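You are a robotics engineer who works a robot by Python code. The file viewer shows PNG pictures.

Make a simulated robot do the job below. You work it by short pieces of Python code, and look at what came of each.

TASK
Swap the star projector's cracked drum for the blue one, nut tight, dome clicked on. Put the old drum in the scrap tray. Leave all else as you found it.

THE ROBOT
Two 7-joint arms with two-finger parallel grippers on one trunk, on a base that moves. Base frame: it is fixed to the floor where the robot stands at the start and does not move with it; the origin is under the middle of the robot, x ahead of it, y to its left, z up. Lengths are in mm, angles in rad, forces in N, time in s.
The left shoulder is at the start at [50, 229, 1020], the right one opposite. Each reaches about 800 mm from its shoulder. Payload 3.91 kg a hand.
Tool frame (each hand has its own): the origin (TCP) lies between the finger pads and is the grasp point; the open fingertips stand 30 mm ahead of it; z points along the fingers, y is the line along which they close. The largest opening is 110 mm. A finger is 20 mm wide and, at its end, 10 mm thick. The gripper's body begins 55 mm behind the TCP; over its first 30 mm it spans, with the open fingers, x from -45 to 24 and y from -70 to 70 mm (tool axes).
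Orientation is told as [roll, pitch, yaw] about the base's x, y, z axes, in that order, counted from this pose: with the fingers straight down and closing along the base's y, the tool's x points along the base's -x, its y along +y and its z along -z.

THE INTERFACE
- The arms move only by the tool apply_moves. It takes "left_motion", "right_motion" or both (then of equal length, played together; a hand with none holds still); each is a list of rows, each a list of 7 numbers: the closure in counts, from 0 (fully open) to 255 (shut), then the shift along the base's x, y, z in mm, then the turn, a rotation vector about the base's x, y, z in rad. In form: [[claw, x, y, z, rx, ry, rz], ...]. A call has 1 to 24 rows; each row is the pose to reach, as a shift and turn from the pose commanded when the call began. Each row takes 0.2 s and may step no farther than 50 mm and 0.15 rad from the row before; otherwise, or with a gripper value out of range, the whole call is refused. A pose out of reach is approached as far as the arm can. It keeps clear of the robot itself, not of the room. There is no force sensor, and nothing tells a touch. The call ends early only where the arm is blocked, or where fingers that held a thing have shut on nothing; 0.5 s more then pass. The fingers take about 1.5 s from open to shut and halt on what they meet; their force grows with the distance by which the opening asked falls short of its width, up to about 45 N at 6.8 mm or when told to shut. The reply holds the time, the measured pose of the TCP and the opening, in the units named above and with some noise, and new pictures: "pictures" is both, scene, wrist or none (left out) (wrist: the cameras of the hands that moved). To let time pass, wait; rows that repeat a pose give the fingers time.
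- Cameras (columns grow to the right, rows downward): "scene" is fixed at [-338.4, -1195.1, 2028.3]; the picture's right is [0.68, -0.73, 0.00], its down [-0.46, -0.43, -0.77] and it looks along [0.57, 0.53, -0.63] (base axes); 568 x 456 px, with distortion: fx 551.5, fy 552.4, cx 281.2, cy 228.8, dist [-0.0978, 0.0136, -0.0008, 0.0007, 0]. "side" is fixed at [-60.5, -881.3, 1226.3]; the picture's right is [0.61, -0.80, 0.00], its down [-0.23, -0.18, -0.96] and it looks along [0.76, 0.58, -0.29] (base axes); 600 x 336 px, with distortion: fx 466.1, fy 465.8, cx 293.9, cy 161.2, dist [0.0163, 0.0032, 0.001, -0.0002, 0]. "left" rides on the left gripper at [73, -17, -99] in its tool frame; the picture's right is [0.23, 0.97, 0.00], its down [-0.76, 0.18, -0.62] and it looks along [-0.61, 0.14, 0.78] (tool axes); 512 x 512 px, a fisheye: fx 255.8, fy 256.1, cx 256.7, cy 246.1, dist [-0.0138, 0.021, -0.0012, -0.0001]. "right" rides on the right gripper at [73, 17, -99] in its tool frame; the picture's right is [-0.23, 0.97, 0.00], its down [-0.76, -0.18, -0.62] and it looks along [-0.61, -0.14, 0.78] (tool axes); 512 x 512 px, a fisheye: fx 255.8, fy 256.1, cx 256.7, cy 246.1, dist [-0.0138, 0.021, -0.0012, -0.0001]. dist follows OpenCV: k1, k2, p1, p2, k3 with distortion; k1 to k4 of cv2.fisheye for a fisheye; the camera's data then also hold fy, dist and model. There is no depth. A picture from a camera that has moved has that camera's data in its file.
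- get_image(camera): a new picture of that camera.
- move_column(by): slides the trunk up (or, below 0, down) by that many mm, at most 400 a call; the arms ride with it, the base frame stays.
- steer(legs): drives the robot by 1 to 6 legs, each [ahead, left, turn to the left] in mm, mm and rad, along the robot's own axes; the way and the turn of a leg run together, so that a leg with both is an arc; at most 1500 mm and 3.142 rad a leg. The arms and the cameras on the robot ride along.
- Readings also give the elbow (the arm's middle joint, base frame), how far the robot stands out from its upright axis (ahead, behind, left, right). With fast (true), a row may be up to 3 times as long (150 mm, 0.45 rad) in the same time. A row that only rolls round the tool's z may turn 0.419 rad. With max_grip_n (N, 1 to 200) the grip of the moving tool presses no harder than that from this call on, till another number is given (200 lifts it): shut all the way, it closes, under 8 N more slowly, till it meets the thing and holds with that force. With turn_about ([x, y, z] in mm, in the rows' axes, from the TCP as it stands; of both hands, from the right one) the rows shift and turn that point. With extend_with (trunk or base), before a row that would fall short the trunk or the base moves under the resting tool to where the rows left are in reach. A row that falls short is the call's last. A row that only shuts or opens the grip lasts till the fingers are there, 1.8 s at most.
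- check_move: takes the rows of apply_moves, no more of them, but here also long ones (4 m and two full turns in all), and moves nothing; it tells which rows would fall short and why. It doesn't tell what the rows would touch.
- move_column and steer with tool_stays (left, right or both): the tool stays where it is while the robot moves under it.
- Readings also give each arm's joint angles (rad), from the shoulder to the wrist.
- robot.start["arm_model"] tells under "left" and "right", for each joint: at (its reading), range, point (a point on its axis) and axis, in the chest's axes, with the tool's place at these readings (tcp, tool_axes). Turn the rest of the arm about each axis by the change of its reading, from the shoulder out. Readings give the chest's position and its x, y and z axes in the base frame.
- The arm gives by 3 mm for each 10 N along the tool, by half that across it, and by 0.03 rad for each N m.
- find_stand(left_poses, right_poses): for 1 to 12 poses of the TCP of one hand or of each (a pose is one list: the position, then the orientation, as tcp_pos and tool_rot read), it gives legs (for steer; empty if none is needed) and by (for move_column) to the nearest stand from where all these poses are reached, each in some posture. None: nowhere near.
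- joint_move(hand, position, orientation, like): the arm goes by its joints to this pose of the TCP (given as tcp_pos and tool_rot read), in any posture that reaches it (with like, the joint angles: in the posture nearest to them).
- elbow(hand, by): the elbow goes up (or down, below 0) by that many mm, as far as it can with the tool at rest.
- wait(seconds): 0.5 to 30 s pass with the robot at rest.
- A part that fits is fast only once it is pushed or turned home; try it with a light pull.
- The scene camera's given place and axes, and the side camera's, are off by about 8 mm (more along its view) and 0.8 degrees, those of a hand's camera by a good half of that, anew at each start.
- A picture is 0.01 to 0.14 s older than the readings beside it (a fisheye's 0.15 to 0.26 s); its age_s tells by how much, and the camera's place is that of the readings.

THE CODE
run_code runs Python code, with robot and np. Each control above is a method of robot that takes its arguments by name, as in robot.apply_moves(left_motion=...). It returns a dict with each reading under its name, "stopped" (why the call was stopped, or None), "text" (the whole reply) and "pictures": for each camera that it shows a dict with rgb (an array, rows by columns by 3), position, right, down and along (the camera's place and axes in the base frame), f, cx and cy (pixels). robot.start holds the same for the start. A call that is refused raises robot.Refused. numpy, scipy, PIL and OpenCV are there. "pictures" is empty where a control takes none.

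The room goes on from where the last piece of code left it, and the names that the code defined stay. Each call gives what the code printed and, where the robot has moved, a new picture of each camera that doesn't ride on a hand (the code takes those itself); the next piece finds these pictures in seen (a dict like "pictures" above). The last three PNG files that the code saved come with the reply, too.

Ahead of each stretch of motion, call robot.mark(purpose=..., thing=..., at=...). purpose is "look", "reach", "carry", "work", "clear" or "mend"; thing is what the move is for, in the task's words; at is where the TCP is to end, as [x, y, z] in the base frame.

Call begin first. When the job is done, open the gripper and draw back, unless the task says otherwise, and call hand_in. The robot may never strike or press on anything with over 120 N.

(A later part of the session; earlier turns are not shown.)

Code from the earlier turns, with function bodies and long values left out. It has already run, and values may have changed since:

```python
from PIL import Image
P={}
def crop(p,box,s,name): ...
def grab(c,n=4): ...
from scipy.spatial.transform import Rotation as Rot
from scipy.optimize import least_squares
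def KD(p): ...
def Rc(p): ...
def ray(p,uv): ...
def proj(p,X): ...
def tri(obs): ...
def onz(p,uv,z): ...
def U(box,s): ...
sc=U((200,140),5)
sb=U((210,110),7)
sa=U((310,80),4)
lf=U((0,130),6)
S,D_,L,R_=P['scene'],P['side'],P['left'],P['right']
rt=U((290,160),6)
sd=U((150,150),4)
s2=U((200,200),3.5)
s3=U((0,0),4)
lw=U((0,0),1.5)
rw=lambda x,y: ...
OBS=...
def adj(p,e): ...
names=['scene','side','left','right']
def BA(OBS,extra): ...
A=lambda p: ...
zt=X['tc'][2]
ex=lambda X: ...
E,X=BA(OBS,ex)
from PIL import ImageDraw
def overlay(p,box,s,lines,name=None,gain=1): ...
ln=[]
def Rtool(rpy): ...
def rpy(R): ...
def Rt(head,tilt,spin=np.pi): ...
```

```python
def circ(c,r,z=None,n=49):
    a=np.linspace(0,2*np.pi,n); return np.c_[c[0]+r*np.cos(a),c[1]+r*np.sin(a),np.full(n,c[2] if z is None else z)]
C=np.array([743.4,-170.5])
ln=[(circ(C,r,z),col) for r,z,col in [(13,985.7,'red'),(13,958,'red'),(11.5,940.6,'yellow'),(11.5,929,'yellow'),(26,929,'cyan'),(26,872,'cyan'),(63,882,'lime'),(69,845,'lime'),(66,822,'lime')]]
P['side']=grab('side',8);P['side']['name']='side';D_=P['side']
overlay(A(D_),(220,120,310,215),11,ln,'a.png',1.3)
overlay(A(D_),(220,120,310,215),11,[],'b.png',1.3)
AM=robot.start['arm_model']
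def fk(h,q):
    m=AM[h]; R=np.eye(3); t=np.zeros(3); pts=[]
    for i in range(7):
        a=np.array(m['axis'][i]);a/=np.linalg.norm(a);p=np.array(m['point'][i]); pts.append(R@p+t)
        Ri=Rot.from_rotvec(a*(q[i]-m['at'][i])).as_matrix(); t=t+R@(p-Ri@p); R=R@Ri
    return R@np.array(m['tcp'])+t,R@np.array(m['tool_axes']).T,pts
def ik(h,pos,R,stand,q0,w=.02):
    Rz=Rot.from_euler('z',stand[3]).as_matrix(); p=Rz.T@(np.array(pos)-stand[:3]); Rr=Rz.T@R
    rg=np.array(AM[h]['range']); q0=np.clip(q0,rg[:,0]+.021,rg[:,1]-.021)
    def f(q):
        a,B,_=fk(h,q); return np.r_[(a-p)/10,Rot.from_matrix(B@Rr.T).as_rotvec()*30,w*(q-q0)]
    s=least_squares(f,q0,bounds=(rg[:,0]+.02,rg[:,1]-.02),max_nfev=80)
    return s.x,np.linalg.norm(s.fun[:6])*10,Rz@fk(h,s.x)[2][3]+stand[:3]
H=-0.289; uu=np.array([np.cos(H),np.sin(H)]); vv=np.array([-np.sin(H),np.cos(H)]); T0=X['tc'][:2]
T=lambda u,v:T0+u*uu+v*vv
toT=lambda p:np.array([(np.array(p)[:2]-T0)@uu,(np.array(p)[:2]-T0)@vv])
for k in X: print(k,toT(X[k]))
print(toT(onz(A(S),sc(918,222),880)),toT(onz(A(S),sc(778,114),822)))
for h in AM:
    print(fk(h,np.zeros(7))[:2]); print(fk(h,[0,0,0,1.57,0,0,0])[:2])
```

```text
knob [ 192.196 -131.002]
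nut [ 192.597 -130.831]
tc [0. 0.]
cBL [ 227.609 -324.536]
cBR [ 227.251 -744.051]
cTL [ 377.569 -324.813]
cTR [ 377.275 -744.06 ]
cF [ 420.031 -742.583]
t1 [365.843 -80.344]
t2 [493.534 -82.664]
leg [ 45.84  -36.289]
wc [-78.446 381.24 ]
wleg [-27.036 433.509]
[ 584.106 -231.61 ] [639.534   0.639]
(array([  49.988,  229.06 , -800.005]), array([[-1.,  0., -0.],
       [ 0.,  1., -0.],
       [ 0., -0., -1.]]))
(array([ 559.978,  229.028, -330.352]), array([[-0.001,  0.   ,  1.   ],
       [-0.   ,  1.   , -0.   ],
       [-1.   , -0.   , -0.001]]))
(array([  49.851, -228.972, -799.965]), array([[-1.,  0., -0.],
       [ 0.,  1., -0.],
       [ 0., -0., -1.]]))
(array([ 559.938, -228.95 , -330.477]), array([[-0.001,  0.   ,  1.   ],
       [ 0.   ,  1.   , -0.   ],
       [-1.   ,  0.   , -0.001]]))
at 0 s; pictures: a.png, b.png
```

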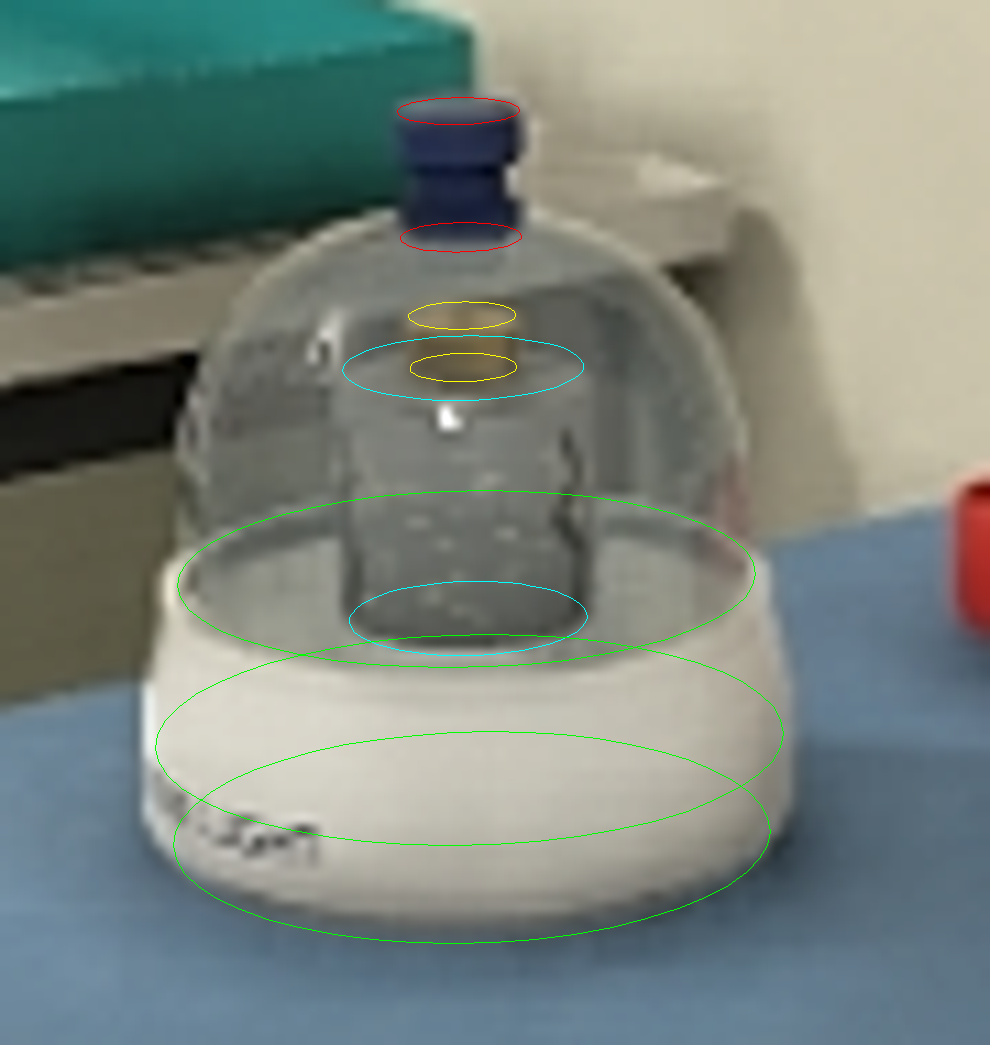

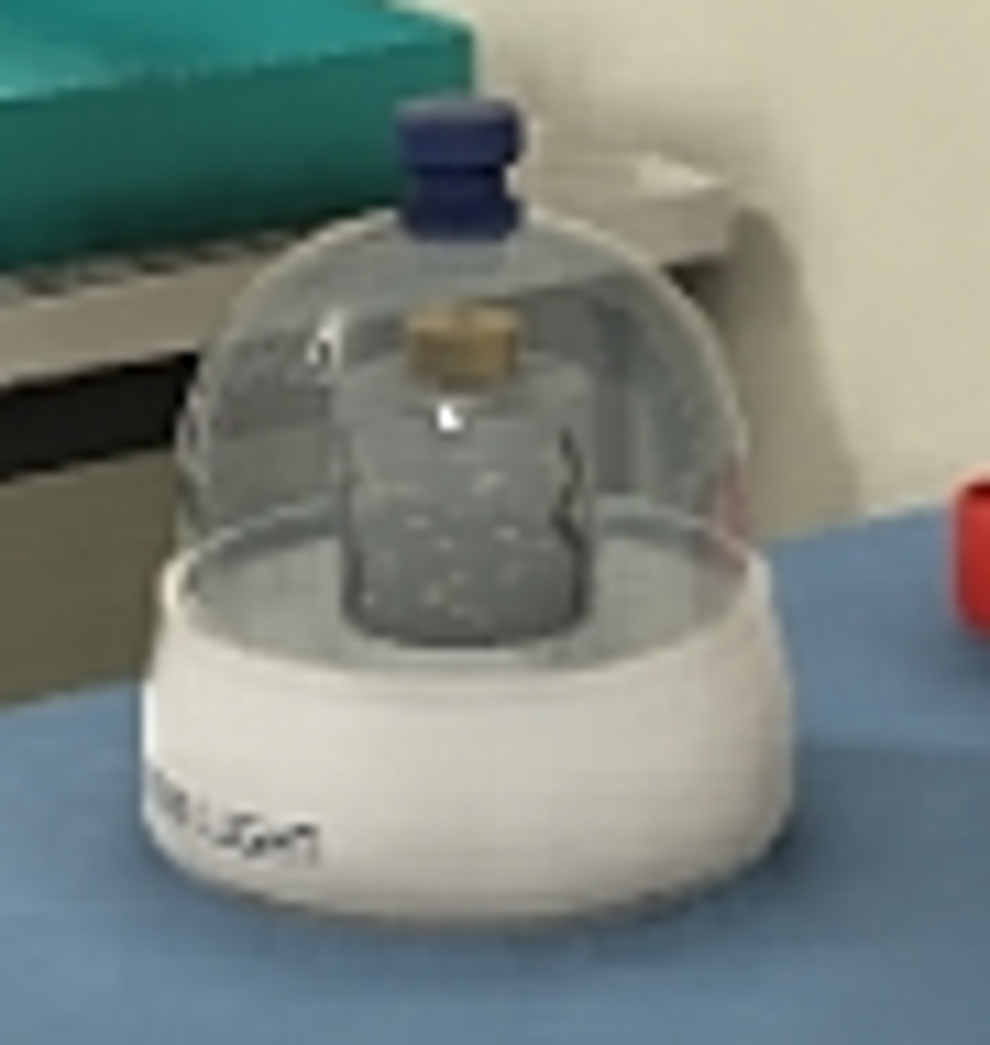

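```python
s4=U((0,120),3.5)
def ony(p,uv,y):
    o,d=ray(p,uv); return o+d*(y-o[1])/d[1]
for yk in (100,120,140):
    print(yk,ony(A(S),s4(575,960),-yk-45),ony(A(S),s4(408,790),yk-45),'hip',ony(A(S),s4(227,990),-yk-60))
print('toe',onz(A(S),s4(372,1062),15))
for z in (300,340,380):
    print(z,onz(A(R_),rw(1183,58),z),onz(A(R_),rw(1234,55),z),onz(A(R_),rw(1325,50),z),onz(A(R_),rw(1370,44),z),onz(A(L),lw(442,12),z))
qr=np.array(AM['right']['at']);ql=np.array(AM['left']['at'])
BD=np.r_[T(584,-232),858]
for st in ([385,40,1020,0],[385,40,1120,0],[400,40,1140,0],[400,40,1140,.1],[400,70,1140,0]):
    st=np.array(st,float);print(st,toT(st))
    for nm,h,p,R,q0 in [('knob','right',[*C,995],Rt(0,0,0),qr),('lift','right',[*C,1085],Rt(0,0,0),qr),('park','right',[*T(100,-300),945],Rt(-.5,0,0),qr),
        ('old','right',[*C,912],Rt(-.4,.75),[.3,.8,0,1.5,0,.5,0]),('blue','right',BD,Rt(-.4,.75),[1,.2,0,.7,0,-.5,0]),('nut','left',[*C,960],Rt(0,0,0),ql)]:
        q,e,el=ik(h,p,R,st,np.array(q0,float)); print('  ',nm,q,round(e,2),toT(el),el[2].round())
```

```text
100 [ 186.229 -145.     340.483] [154.867  55.    471.196] hip [-129.    -160.     662.804]
120 [ 176.312 -165.     372.591] [162.696  75.    446.313] hip [-132.973 -180.     689.152]
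140 [ 166.396 -185.     404.698] [170.526  95.    421.431] hip [-136.946 -200.     715.5  ]
toe [ 35.729 122.513  15.   ]
300 [ 195.215 -187.531  300.   ] [206.417 -74.287 300.   ] [209.536 145.642 300.   ] [193.006 270.079 300.   ] [189.053 165.301 300.   ]
340 [ 199.988 -191.501  340.   ] [210.707 -83.148 340.   ] [213.691 127.283 340.   ] [197.876 246.346 340.   ] [200.455 162.454 340.   ]
380 [ 204.762 -195.472  380.   ] [214.997 -92.009 380.   ] [217.847 108.923 380.   ] [202.745 222.613 380.   ] [211.857 159.606 380.   ]
[ 385.   40. 1020.    0.] [-211.094  -31.259]
   knob [-0.385  2.415  0.71   2.053 -0.818  1.351 -2.281] 0.0 [  58.059 -394.837] 1237.0
   lift [-0.285  2.472  0.776  1.844 -0.672  1.577 -2.371] 0.0 [  34.8   -386.375] 1258.0
   park [ 0.88   1.956 -0.463  2.475 -1.065  1.646 -1.965] 0.03 [ -84.103 -535.577] 1103.0
   old [-0.611  2.546  0.782  2.493  1.295 -1.286 -0.963] 24.63 [ 104.948 -345.511] 1228.0
   blue [ 1.247  0.681 -0.968  1.004  0.701 -1.139 -2.477] 0.01 [ 185.752 -342.523] 951.0
   nut [ 1.97  -0.381 -1.571  1.079 -1.174  1.599 -1.672] 8.22 [ 57.194 147.657] 1129.0
[ 385.   40. 1120.    0.] [-211.094  -31.259]
   knob [-0.58   2.403  0.636  2.188 -1.054  1.11  -2.154] 0.0 [  96.611 -387.307] 1309.0
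   lift [-0.401  2.411  0.702  2.071 -0.838  1.326 -2.27 ] 0.0 [  61.293 -394.85 ] 1335.0
   park [-0.462  1.179  0.713  2.493 -1.58   1.987 -1.934] 20.39 [ -47.181 -525.576] 1018.0
   old [-1.112  2.546  0.765  2.493  0.815 -1.483 -0.724] 17.78 [ 181.722 -322.896] 1224.0
   blue [ 1.142  0.65  -1.093  0.897  0.692 -0.913 -2.385] 0.0 [ 179.596 -335.061] 1021.0
   nut [ 1.668 -0.381 -1.571  1.159 -1.474  1.564 -1.601] 5.36 [ 77.104 153.577] 1147.0
[ 400.   40. 1140.    0.] [-196.716  -26.984]
   knob [-0.59   2.4    0.598  2.257 -1.113  1.048 -2.097] 0.0 [ 112.807 -383.676] 1327.0
   lift [-0.399  2.384  0.683  2.158 -0.878  1.278 -2.22 ] 0.0 [  75.359 -397.692] 1349.0
   park [-0.532  1.095  0.719  2.493 -1.666  1.987 -2.011] 31.07 [ -54.246 -517.289] 1020.0
   old [ 1.798  0.662 -2.26   2.493  0.694 -1.638 -0.767] 22.95 [ 207.219 -331.973] 1185.0
   blue [ 1.07   0.686 -1.065  0.975  0.646 -0.909 -2.337] 0.01 [ 184.008 -343.438] 1028.0
   nut [ 1.605 -0.381 -1.571  1.212 -1.537  1.562 -1.548] 4.4 [ 92.595 158.183] 1150.0
[ 400.    40.  1140.     0.1] [-196.716  -26.984]
   knob [-0.49   2.242  0.509  2.341 -1.181  1.121 -2.031] 0.0 [ 127.673 -397.244] 1309.0
   lift [-0.288  2.246  0.601  2.237 -0.923  1.348 -2.148] 0.0 [  93.287 -409.51 ] 1330.0
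   park [-0.806  0.97   1.031  2.493 -1.646  1.987 -2.105] 42.46 [ -63.882 -506.903] 1021.0
   old [-1.132  2.546  0.632  2.493  0.776 -1.478 -0.593] 42.84 [ 225.461 -278.858] 1237.0
   blue [ 0.961  0.857 -0.973  1.119  0.635 -0.94  -2.286] 0.0 [ 190.588 -357.196] 1026.0
   nut [ 1.607 -0.381 -1.571  1.284 -1.539  1.51  -1.576] 32.35 [ 72.649 186.134] 1150.0
[ 400.   70. 1140.    0.] [-205.266    1.772]
   knob [-0.511  2.337  0.486  2.258 -1.121  1.058 -2.193] 0.0 [  88.461 -376.062] 1325.0
   lift [-0.335  2.315  0.593  2.159 -0.905  1.309 -2.296] 0.0 [  54.478 -389.907] 1341.0
   park [-0.685  1.027  0.903  2.493 -1.697  1.987 -2.135] 14.74 [ -94.137 -489.269] 1018.0
   old [-1.087  2.546  0.57   2.493  0.681 -1.394 -0.648] 30.84 [ 185.348 -293.156] 1247.0
   blue [ 1.182  0.737 -1.3    0.906  0.823 -0.798 -2.34 ] 0.01 [ 180.157 -325.122] 1053.0
   nut [ 1.604 -0.381 -1.571  1.216 -1.541  1.517 -1.544] 29.73 [ 84.053 186.941] 1149.0
at 0 s; pictures: none, as the robot has not moved
```

```python
st0=robot.start
def chk(h,ps):
    p0=np.array(st0[h+'_tcp_pos']);R0=Rtool(st0[h+'_tool_rot'])
    rows=[[0,*(np.array(p)-p0),*Rot.from_matrix(R@R0.T).as_rotvec()] for p,R in ps]
    print(robot.check_move(**{h+'_motion':[[float(x) for x in r] for r in rows]})['text'])
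for a,l in ((450,60),(440,100),(420,140)):
    print(a,l)
    chk('right',[([a,l,990],Rt(0,0,0)),([a,l,895],Rt(0,0,0)),([a-95,l-170,990],Rt(0,0,0)),([a-95,l-170,845],Rt(0,0,0)),([a-95,l-170,920],Rt(-1,0,0)),([a,l,920],Rt(-3,0,0)),([a,l,860],Rt(-5,0,0)),([a,l,860],Rt(-3,0,0)),([a,l,860],Rt(-1,0,0)),([a,l,860],Rt(.4,0,0))])
```

```text
450 60
right hand would fall short: row 1, 2, 3, 6, 7, 8, 9, 10 (row 1: joint 2 at its end (1 is at the shoulder); short by 205.0 mm and 0.0 rad; another posture of the arm reaches the last pose; with extend_with the robot looks for a place from which the rows are in reach)
440 100
right hand would fall short: row 1, 2, 3, 4, 5, 6, 7, 8, 9, 10 (row 1: joint 2 at its end (1 is at the shoulder); short by 242.0 mm and 0.0 rad; another posture of the arm reaches the last pose; with extend_with the robot looks for a place from which the rows are in reach)
420 140
right hand would fall short: row 1, 2, 3, 4, 5, 6, 7, 8, 9, 10 (row 1: joint 2 at its end (1 is at the shoulder); short by 275.0 mm and 0.0 rad; another posture of the arm reaches the last pose; with extend_with the robot looks for a place from which the rows are in reach)
at 0 s; pictures: scene, side
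```

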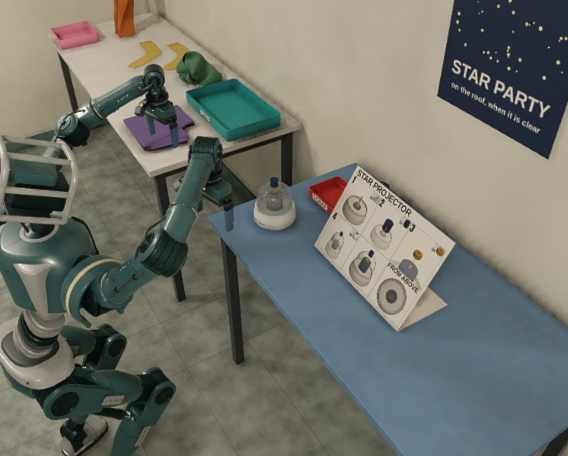

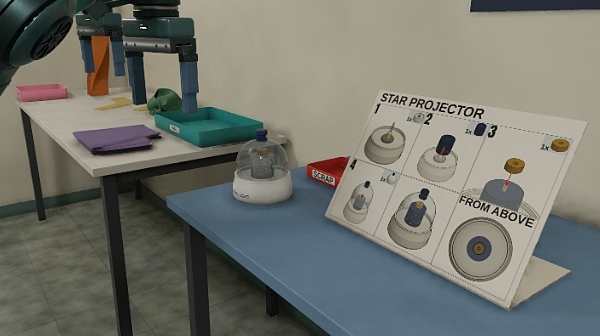

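```python
def rel(st,p,R):
    Rz=Rot.from_euler('z',st[3]).as_matrix(); return Rz.T@(np.array(p,float)-[st[0],st[1],st[2]-1020]),Rz.T@R
for zc in (1020,1120):
    st=np.r_[T(-222,-290),zc,H-.3];print(st); h=st[3]
    DP=T(100,-290);NP=T(315,-110)
    s1=[([*C,1060],Rt(h,0,0)),([*C,995],Rt(h,0,0)),([*C,1085],Rt(h,0,0)),([*DP,1085],Rt(h,0,0)),([*DP,943],Rt(h,0,0)),([*DP,1010],Rt(h,0,0)),([*C,1010],Rt(h-.6,0,0)),([*C,960],Rt(h-.6,0,0)),([*C,960],Rt(h+2,0,0)),([*C,960],Rt(h+4.8,0,0)),([*NP,990],Rt(h+4,0,0)),([*NP,853],Rt(h+4,0,0))]
    chk('left',[rel(st,*a) for a in s1])
    t=.7
    s2_=[([*NP,990],Rt(h+2,0,0)),([*NP,853],Rt(h+4,0,0)),([*NP,990],Rt(h+3.2,0,0)),([*C,990],Rt(H-.8,t)),([*C,920],Rt(H-.8,t)),([*C,1000],Rt(H-.8,t)),([*T(425,-150),960],Rt(H-.3,t)),([*T(425,-150),870],Rt(H-.3,t)),([*T(425,-150),960],Rt(H-.3,t)),([*T(578,-230),940],Rt(H-.3,t)),([*T(578,-230),870],Rt(H-.3,t)),([*T(578,-230),950],Rt(H-.3,t)),([*C,1000],Rt(H-.8,t)),([*C,920],Rt(H-.8,t))]
    chk('left',[rel(st,*a) for a in s2_])
```

```text
[ 300.806 -204.903 1020.      -0.589]
left hand would fall short: row 10, 11, 12 (row 10: joint 6, 7 at its end (1 is at the shoulder); short by 1.0 mm and 0.541 rad; another posture of the arm reaches the last pose; with extend_with the robot looks for a place from which the rows are in reach)
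left hand would fall short: row 2, 3, 4, 5 (row 2: joint 7 at its end (1 is at the shoulder); short by 56.0 mm and 1.763 rad; the last pose is in reach with the trunk moved by -50.0 mm; with extend_with the robot looks for a place from which the rows are in reach)
[ 300.806 -204.903 1120.      -0.589]
left hand would fall short: row 10, 11, 12 (row 10: joint 7 at its end (1 is at the shoulder); short by 1.0 mm and 0.611 rad; another posture of the arm reaches the last pose; with extend_with the robot looks for a place from which the rows are in reach)
left hand would fall short: row 2, 3, 4, 5, 6, 13, 14 (row 2: joint 7 at its end (1 is at the shoulder); short by 56.0 mm and 1.763 rad; the last pose is in reach with the trunk moved by 50.0 mm; with extend_with the robot looks for a place from which the rows are in reach)
at 0 s; pictures: scene, side
```

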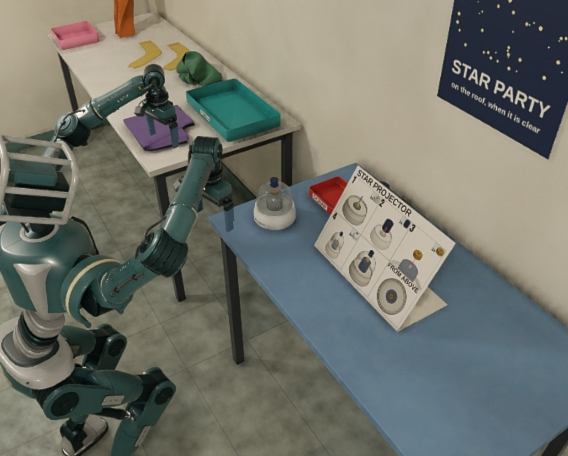

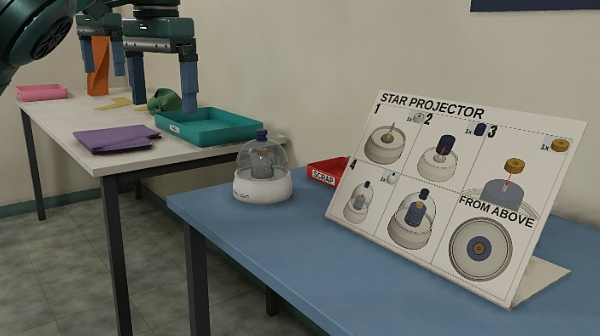

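```python
def unwrap(rv,prev):
    n=np.linalg.norm(rv)
    a=rv/n if n>1e-9 else (prev/np.linalg.norm(prev) if np.linalg.norm(prev)>0 else np.array([0,0,1.]))
    return min([a*(n+2*np.pi*k) for k in (-2,-1,0,1)],key=lambda v:np.linalg.norm(v-prev))
def mkrows(p0,R0,ps):
    rows=[];prev=np.zeros(3)
    for a in ps:
        prev=unwrap(Rot.from_matrix(a[1]@R0.T).as_rotvec(),prev)
        rows.append([float(x) for x in [a[2] if len(a)>2 else 0,*(np.array(a[0])-p0),*prev]])
    return rows
def chk(h,ps):
    print(robot.check_move(**{h+'_motion':mkrows(np.array(st0[h+'_tcp_pos']),Rtool(st0[h+'_tool_rot']),ps)})['text'])
for zc in (1020,1120):
    st=np.r_[T(-222,-290),zc,H-.3];print(st)
    chk('left',[rel(st,*a) for a in s1]); chk('left',[rel(st,*a) for a in s2_])
    q=ql
    for p,R in s1[:3]+s1[4:5]+s1[8:9]+s2_:
        q,e,el=ik('left',p,R,st,q); print('  ',toT(p).round(),p[2],q,round(e,1),toT(el).round(),el[2].round())
```

```text
[ 300.806 -204.903 1020.      -0.589]
every row is in reach
left hand would fall short: row 5, 14 (row 5: joint 4 at its end (1 is at the shoulder); short by 18.0 mm and 0.0 rad; the last pose is in reach with the trunk moved by -50.0 mm; with extend_with the robot looks for a place from which the rows are in reach)
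   [ 192. -131.] 1060 [ 2.291  1.063 -1.649  1.932 -1.026  1.949 -2.18 ] 0.0 [ 92. 126.] 1130.0
   [ 192. -131.] 995 [ 2.195  1.142 -1.71   2.076 -1.131  1.817 -2.171] 0.0 [ 90. 140.] 1104.0
   [ 192. -131.] 1085 [ 2.35   1.026 -1.663  1.866 -0.988  1.987 -2.195] 0.0 [ 91. 120.] 1144.0
   [ 100. -290.] 943 [ 2.125  0.621 -1.716  2.203 -1.099  1.463 -1.618] 0.0 [158.   4.] 1156.0
   [ 192. -131.] 960 [ 2.3    1.157 -1.939  2.136 -1.17   1.681 -0.194] 0.0 [ 81. 145.] 1109.0
   [ 315. -110.] 990 [ 2.219  0.987 -1.953  1.61  -1.221  1.727 -0.559] 0.0 [113. 106.] 1126.0
   [ 315. -110.] 853 [ 2.081  1.028 -2.17   1.745 -1.342  1.381  1.476] 0.0 [120. 113.] 1095.0
   [ 315. -110.] 990 [ 2.248  0.981 -1.995  1.61  -1.205  1.711  0.635] 0.0 [111. 106.] 1131.0
   [ 192. -131.] 990 [ 2.399  1.621 -1.851  2.442 -1.425  1.294  0.392] 0.0 [ -9. 209.] 1019.0
   [ 192. -131.] 920 [ 1.237  1.715 -1.037  2.493 -1.592  0.993  0.349] 8.2 [-37. 216.] 1039.0
   [ 192. -131.] 1000 [ 1.41   1.614 -0.843  2.425 -1.382  1.275  0.388] 0.0 [-11. 209.] 1033.0
   [ 425. -150.] 960 [ 1.43   1.039 -1.112  1.739 -2.014  1.355  0.651] 0.0 [134. 110.] 1005.0
   [ 425. -150.] 870 [ 1.257  1.076 -1.182  1.777 -2.141  1.162  0.729] 0.0 [122. 119.] 977.0
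   [ 425. -150.] 960 [ 1.43   1.039 -1.112  1.739 -2.014  1.355  0.651] 0.0 [134. 110.] 1005.0
   [ 578. -230.] 940 [ 1.548  0.461 -1.191  0.758 -2.042  1.13   0.279] 0.0 [202. -55.] 1021.0
   [ 578. -230.] 870 [ 1.427  0.482 -1.211  0.796 -2.074  1.015  0.321] 0.0 [200. -48.] 986.0
   [ 578. -230.] 950 [ 1.566  0.454 -1.187  0.745 -2.038  1.145  0.27 ] 0.0 [203. -57.] 1026.0
   [ 192. -131.] 1000 [ 1.674  1.607 -1.102  2.425 -1.387  1.288  0.391] 0.0 [ -9. 209.] 1030.0
   [ 192. -131.] 920 [ 1.026  1.739 -0.844  2.493 -1.58   0.951  0.35 ] 8.2 [-39. 216.] 1051.0
[ 300.806 -204.903 1120.      -0.589]
every row is in reach
left hand would fall short: row 4, 5, 6, 13, 14 (row 4: joint 4 at its end (1 is at the shoulder); short by 7.0 mm and 0.035 rad; the last pose is in reach with the trunk moved by 50.0 mm; with extend_with the robot looks for a place from which the rows are in reach)
   [ 192. -131.] 1060 [ 2.134  1.175 -1.746  2.136 -1.203  1.746 -2.167] 0.0 [ 89. 145.] 1191.0
   [ 192. -131.] 995 [ 2.017  1.214 -1.832  2.212 -1.354  1.607 -2.16 ] 0.0 [ 88. 151.] 1170.0
   [ 192. -131.] 1085 [ 2.177  1.152 -1.719  2.094 -1.151  1.797 -2.169] 0.0 [ 89. 141.] 1200.0
   [ 100. -290.] 943 [ 1.842  0.611 -1.789  2.282 -1.441  1.382 -1.507] 0.0 [186.  -7.] 1187.0
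   [ 192. -131.] 960 [ 1.935  1.224 -1.867  2.232 -1.445  1.534 -0.153] 0.0 [ 90. 152.] 1159.0
   [ 315. -110.] 990 [ 1.925  1.074 -1.842  1.728 -1.4    1.586 -0.508] 0.0 [121. 119.] 1172.0
   [ 315. -110.] 853 [ 1.679  1.052 -1.958  1.716 -1.559  1.273  1.511] 0.0 [132. 112.] 1131.0
   [ 315. -110.] 990 [ 1.903  1.076 -1.814  1.728 -1.409  1.597  0.693] 0.0 [121. 120.] 1169.0
   [ 192. -131.] 990 [ 0.964  1.742 -0.928  2.493 -1.691  0.856  0.359] 11.8 [-38. 215.] 1151.0
   [ 192. -131.] 920 [ 0.505  1.738 -0.831  2.493 -2.103  0.623  0.566] 6.7 [-21. 210.] 1159.0
   [ 192. -131.] 1000 [ 0.718  1.795 -0.667  2.493 -1.633  0.811  0.36 ] 10.9 [-41. 213.] 1173.0
   [ 425. -150.] 960 [ 0.973  0.99  -0.826  1.776 -2.25   1.274  0.633] 0.0 [119. 107.] 1029.0
   [ 425. -150.] 870 [ 0.81   0.97  -0.883  1.719 -2.383  1.076  0.68 ] 0.0 [105. 107.] 1000.0
   [ 425. -150.] 960 [ 0.972  0.989 -0.824  1.776 -2.251  1.275  0.632] 0.0 [119. 107.] 1028.0
   [ 578. -230.] 940 [ 1.28   0.429 -0.924  0.786 -2.297  1.046  0.256] 0.0 [195. -59.] 1049.0
   [ 578. -230.] 870 [ 1.189  0.391 -0.936  0.694 -2.311  0.899  0.236] 0.0 [188. -69.] 1022.0
   [ 578. -230.] 950 [ 1.296  0.431 -0.922  0.791 -2.294  1.065  0.255] 0.0 [196. -59.] 1053.0
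   [ 192. -131.] 1000 [ 0.868  1.761 -0.796  2.493 -1.644  0.858  0.356] 10.9 [-40. 215.] 1160.0
   [ 192. -131.] 920 [ 0.472  1.743 -0.802  2.493 -2.107  0.616  0.573] 6.7 [-21. 210.] 1161.0
at 0 s; pictures: scene, side
```

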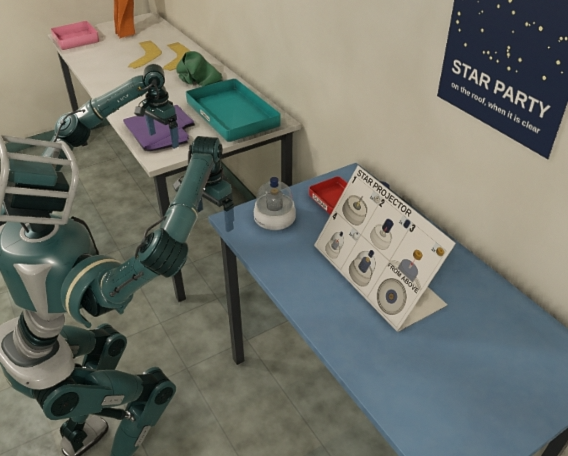

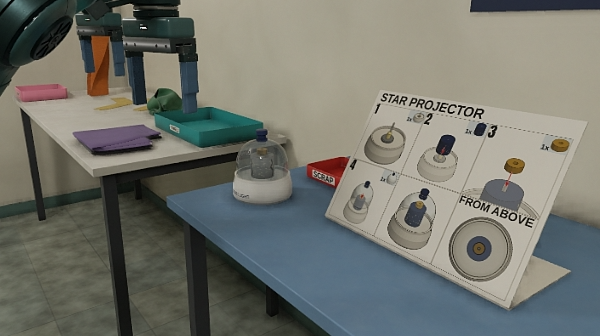

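```python
th=H-.3; d=T(-240,-290)
V=np.array([[np.sin(th),-(1-np.cos(th))],[1-np.cos(th),np.sin(th)]])/th
al=np.linalg.solve(V,d); print(d,al)
endp=Rot.from_euler('z',th).apply(st0['left_tcp_pos'])+[*d,0]
robot.mark(purpose='reach',thing='star projector',at=[float(x) for x in endp])
r=robot.steer(legs=[[float(al[0]),float(al[1]),float(th)]]); print(r['text'])
VIEWS={}
def snap(key,cam='left',n=4):
    rs=[robot.get_image(camera=cam) for i in range(n)]; ps=[x['pictures'][cam] for x in rs]
    p=dict(ps[-1]); p['rgb']=np.mean([q['rgb'].astype(float) for q in ps],0).round().astype(np.uint8); p['name']=cam
    for k in ('position','right','down','along'): p[k]=np.mean([q[k] for q in ps],0)
    p['sd']=np.std([q['position'] for q in ps],0); p['keys']=list(rs[-1].keys())
    VIEWS[key]=p; return p
p=snap('L1'); print(p['sd'],p['keys'],p['position']); snap('R1','right')
crop(p,(0,0,512,512),2.2,'a.png'); crop(VIEWS['R1'],(0,0,512,512),1.5,'b.png')
```

```text
[ 283.553 -199.773] [ 334.141 -110.458]
time_s: 2.4
left_tcp_pos: [787.9, -398.0, 1140.5]
left_tool_rot: [0.0, -0.002, -0.586]
left_width: 110.0
left_joint angles: [2.18, 0.157, -1.674, 0.723, -1.15, 2.011, -2.512]
left_elbow: [676.1, -153.4, 1194.5]
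right_tcp_pos: [434.7, -655.9, 1129.4]
right_tool_rot: [-0.001, -0.001, -0.588]
right_width: 110.2
right_joint angles: [-0.262, 2.374, 0.723, 1.62, -0.763, 1.787, -2.592]
right_elbow: [144.8, -627.1, 1238.1]
trunk travel left (down, up): [-240.0, 263.0]
robot x, y, heading: [281.3, -195.3, -0.585]
stands out: [580.0, 295.0, 323.0, 509.0]
chest position: [280.7, -199.4, 1020.0]
chest axes: [[0.8327, -0.5537, 0.0002], [0.5537, 0.8327, -0.0003], [0.0, 0.0004, 1.0]]
[0. 0. 0.] ['stopped', 'text', 'taken', 'pictures'] [ 717.4 -373.2 1239.5]
at 2 s; pictures: scene, side, a.png, b.png
```

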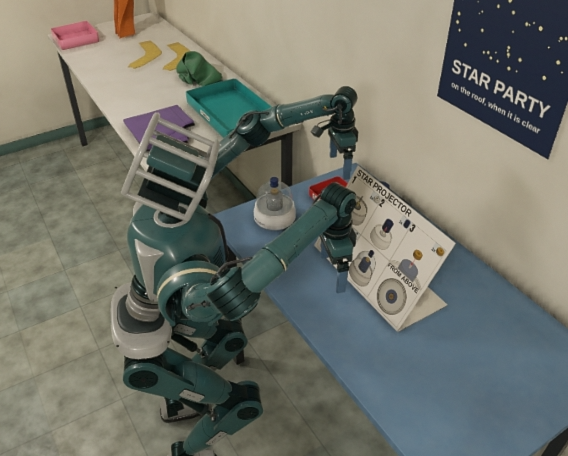

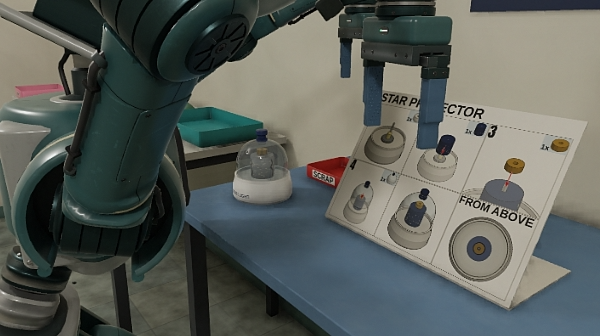

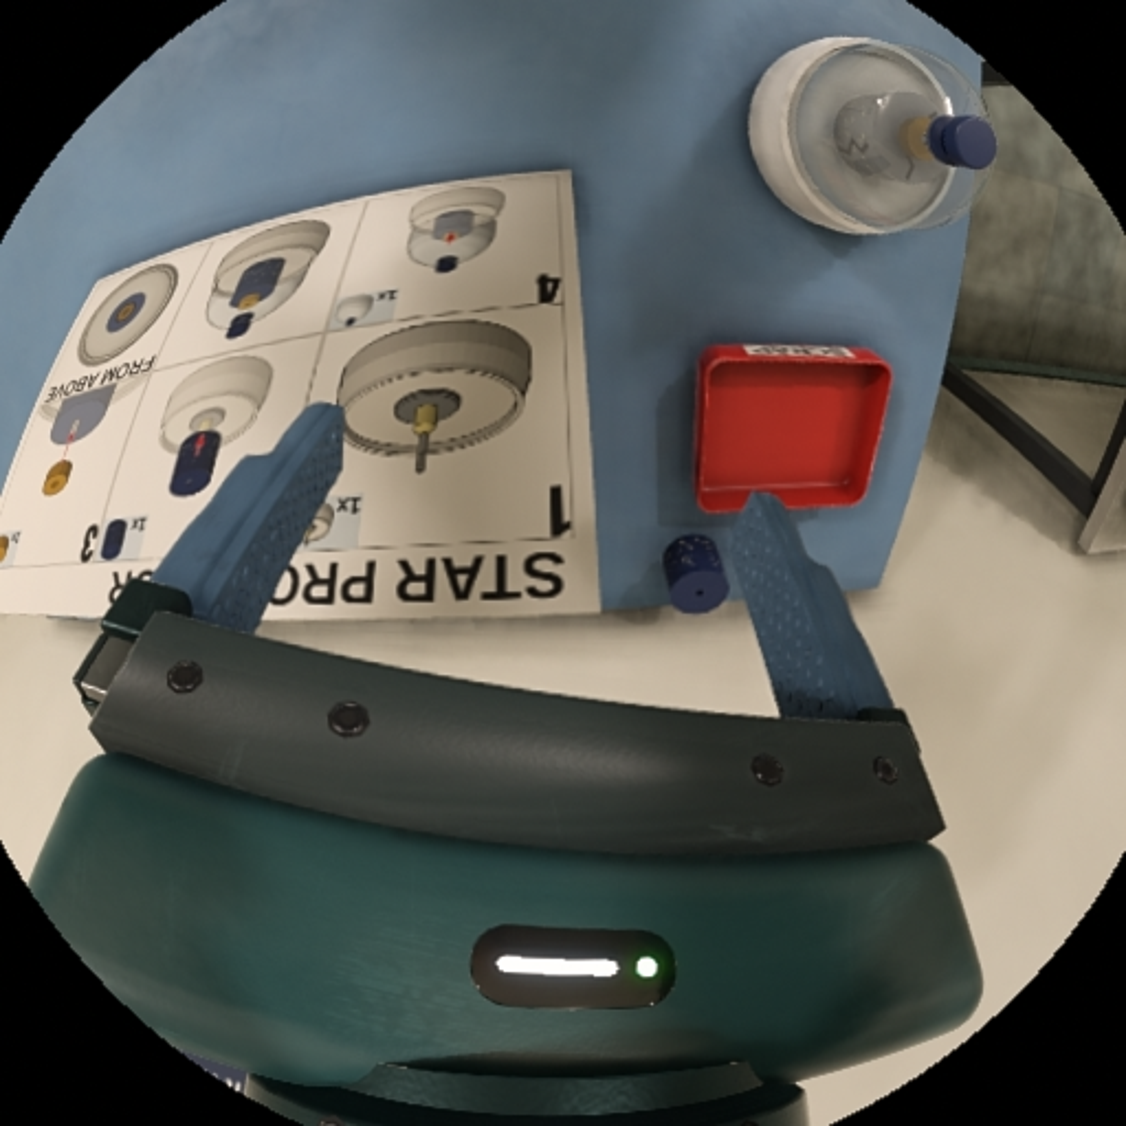

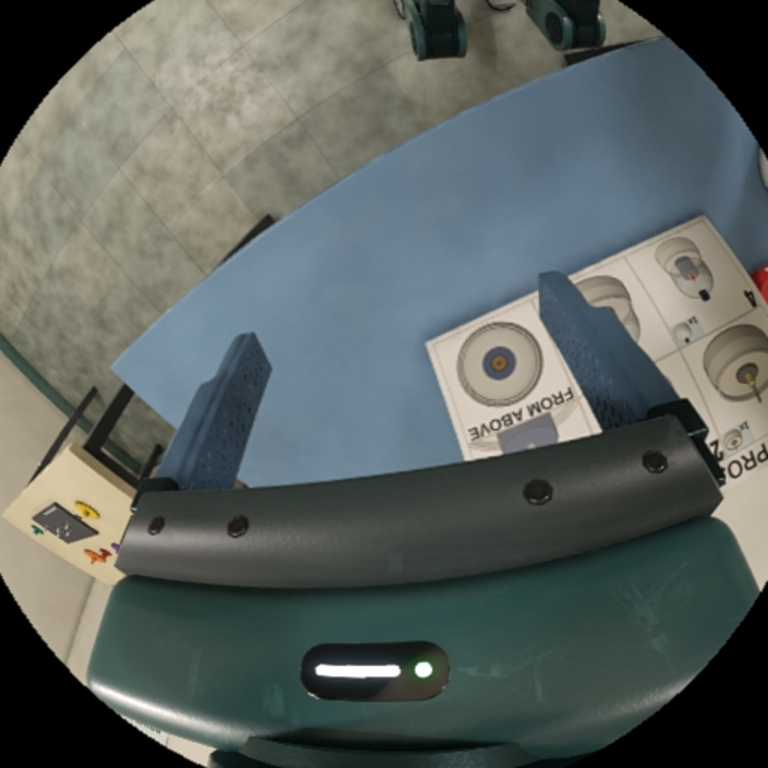

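```python
L1=VIEWS['L1'];R1=VIEWS['R1'];VIEWS['L0']=L
crop(L1,(330,5,470,120),8,'a.png'); crop(L1,(250,140,420,290),7,'b.png')
l1=U((0,0),2.2)
def toolcam(side='left'):
    s=-1 if side=='left' else 1
    p=dict(L1); return p
# nominal camera in tool frame, from the readings
Rt0=Rtool(r['left_tool_rot']); tc_R=Rt0.T@Rc(L1); tc_p=Rt0.T@(L1['position']-np.array(r['left_tcp_pos'])); print(tc_p,tc_R.T)
Rt0=Rtool(st0['left_tool_rot']); print(Rt0.T@(L['position']-np.array(st0['left_tcp_pos'])),(Rt0.T@Rc(L)).T)
pt=dict(L1);pt['position']=tc_p;pt['right'],pt['down'],pt['along']=tc_R.T
ln=[]
for s in (-1,1): ln.append(([[10,s*55,z] for z in range(-40,31,10)]+[[-10,s*55,z] for z in range(30,-41,-10)],'red'));ln.append(([[10,s*55,30],[10,s*65,30]],'yellow'))
overlay(A(pt),(60,160,430,340),4,ln,'c.png',1.3)
```

```text
[ 72.255 -18.326 -99.145] [[ 0.227  0.974  0.   ]
 [-0.762  0.177 -0.623]
 [-0.606  0.141  0.783]]
[ 73.72  -17.524 -97.356] [[ 0.225  0.974 -0.001]
 [-0.762  0.175 -0.624]
 [-0.608  0.141  0.781]]
at 2 s; pictures: a.png, b.png, c.png
```

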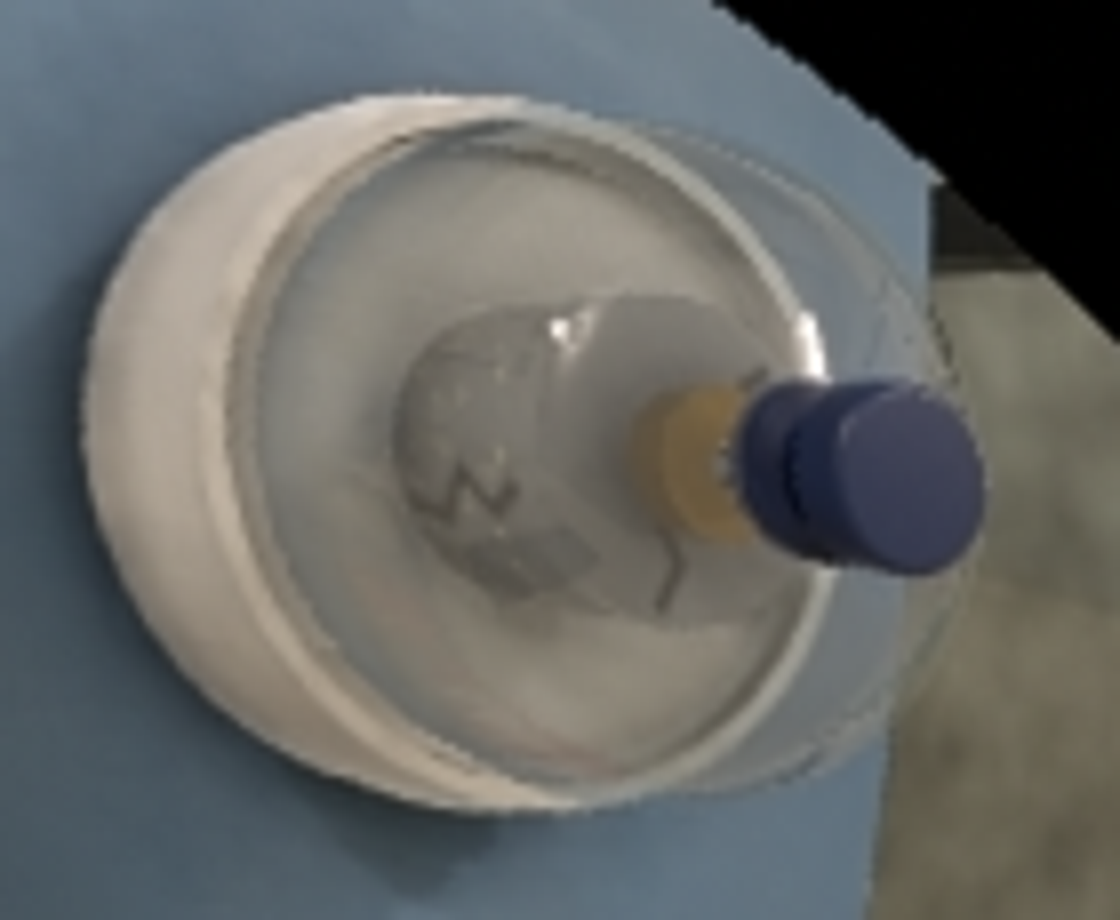

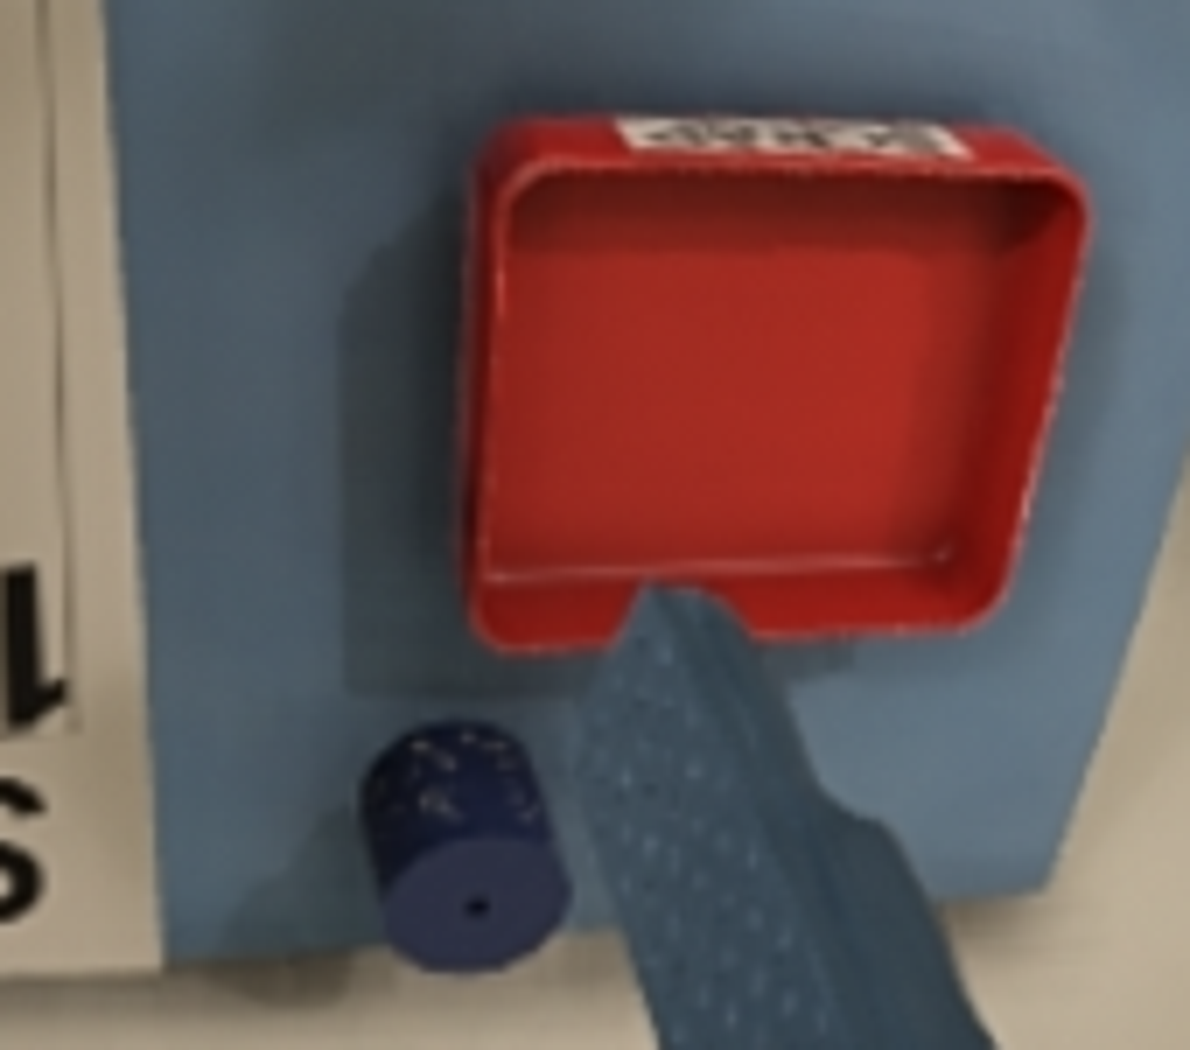

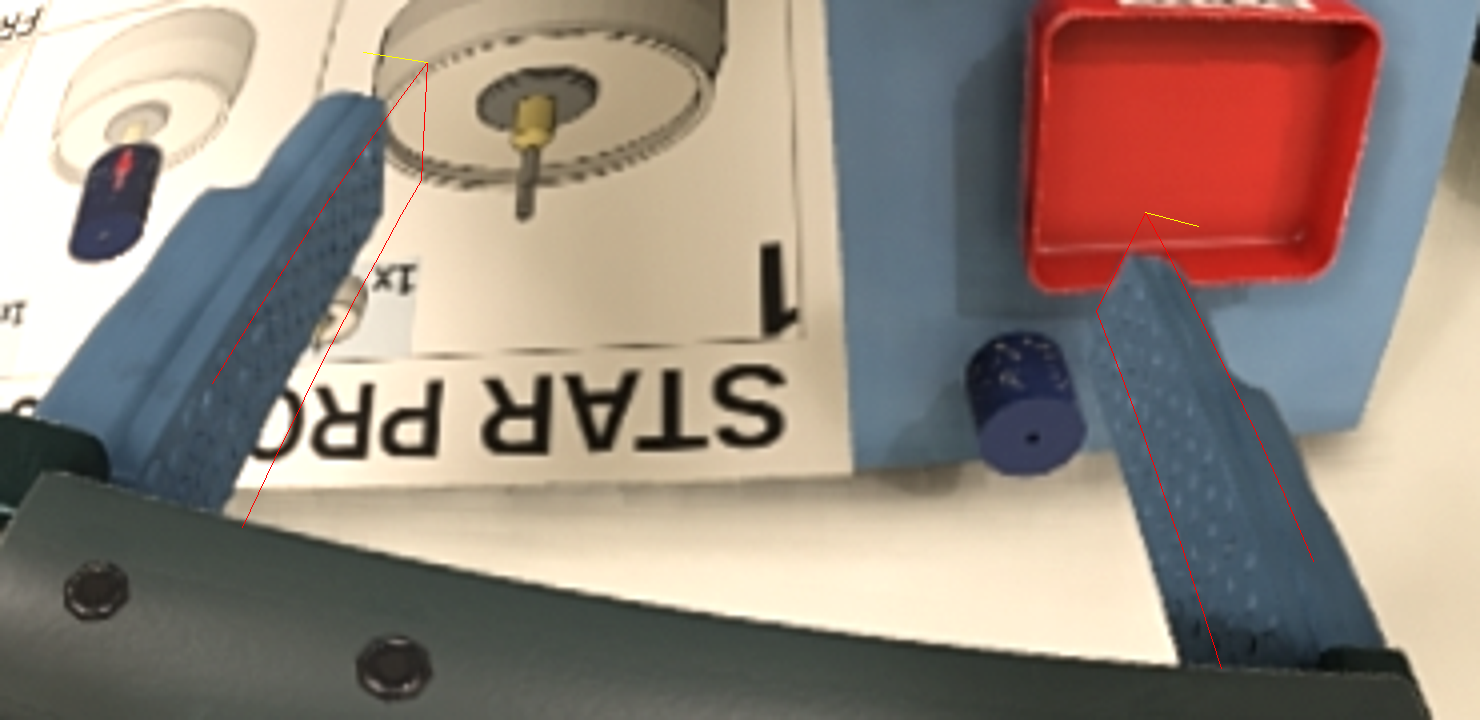

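```python
def cr(p,box,s,g=1.):
    im=Image.fromarray(np.clip(p['rgb']*float(g),0,255).astype(np.uint8)).crop(box); return im.resize((int(im.width*s),int(im.height*s)),Image.BICUBIC)
def hs(ims,name):
    W=sum(i.width for i in ims);o=Image.new('RGB',(W,max(i.height for i in ims)));x=0
    for i in ims:o.paste(i,(x,0));x+=i.width
    o.save(name)
hs([cr(L,(90,175,170,295),8,1.4),cr(L,(320,215,400,335),8,1.4)],'a.png')
hs([cr(L1,(90,175,170,295),8,1.4),cr(L1,(320,215,400,335),8,1.4)],'b.png')
hs([cr(L1,(240,60,280,100),10),cr(L1,(25,105,65,145),10),cr(R1,(450,125,490,165),10),cr(R1,(265,210,305,250),10)],'c.png')
```

```text
at 2 s; pictures: a.png, b.png, c.png
```

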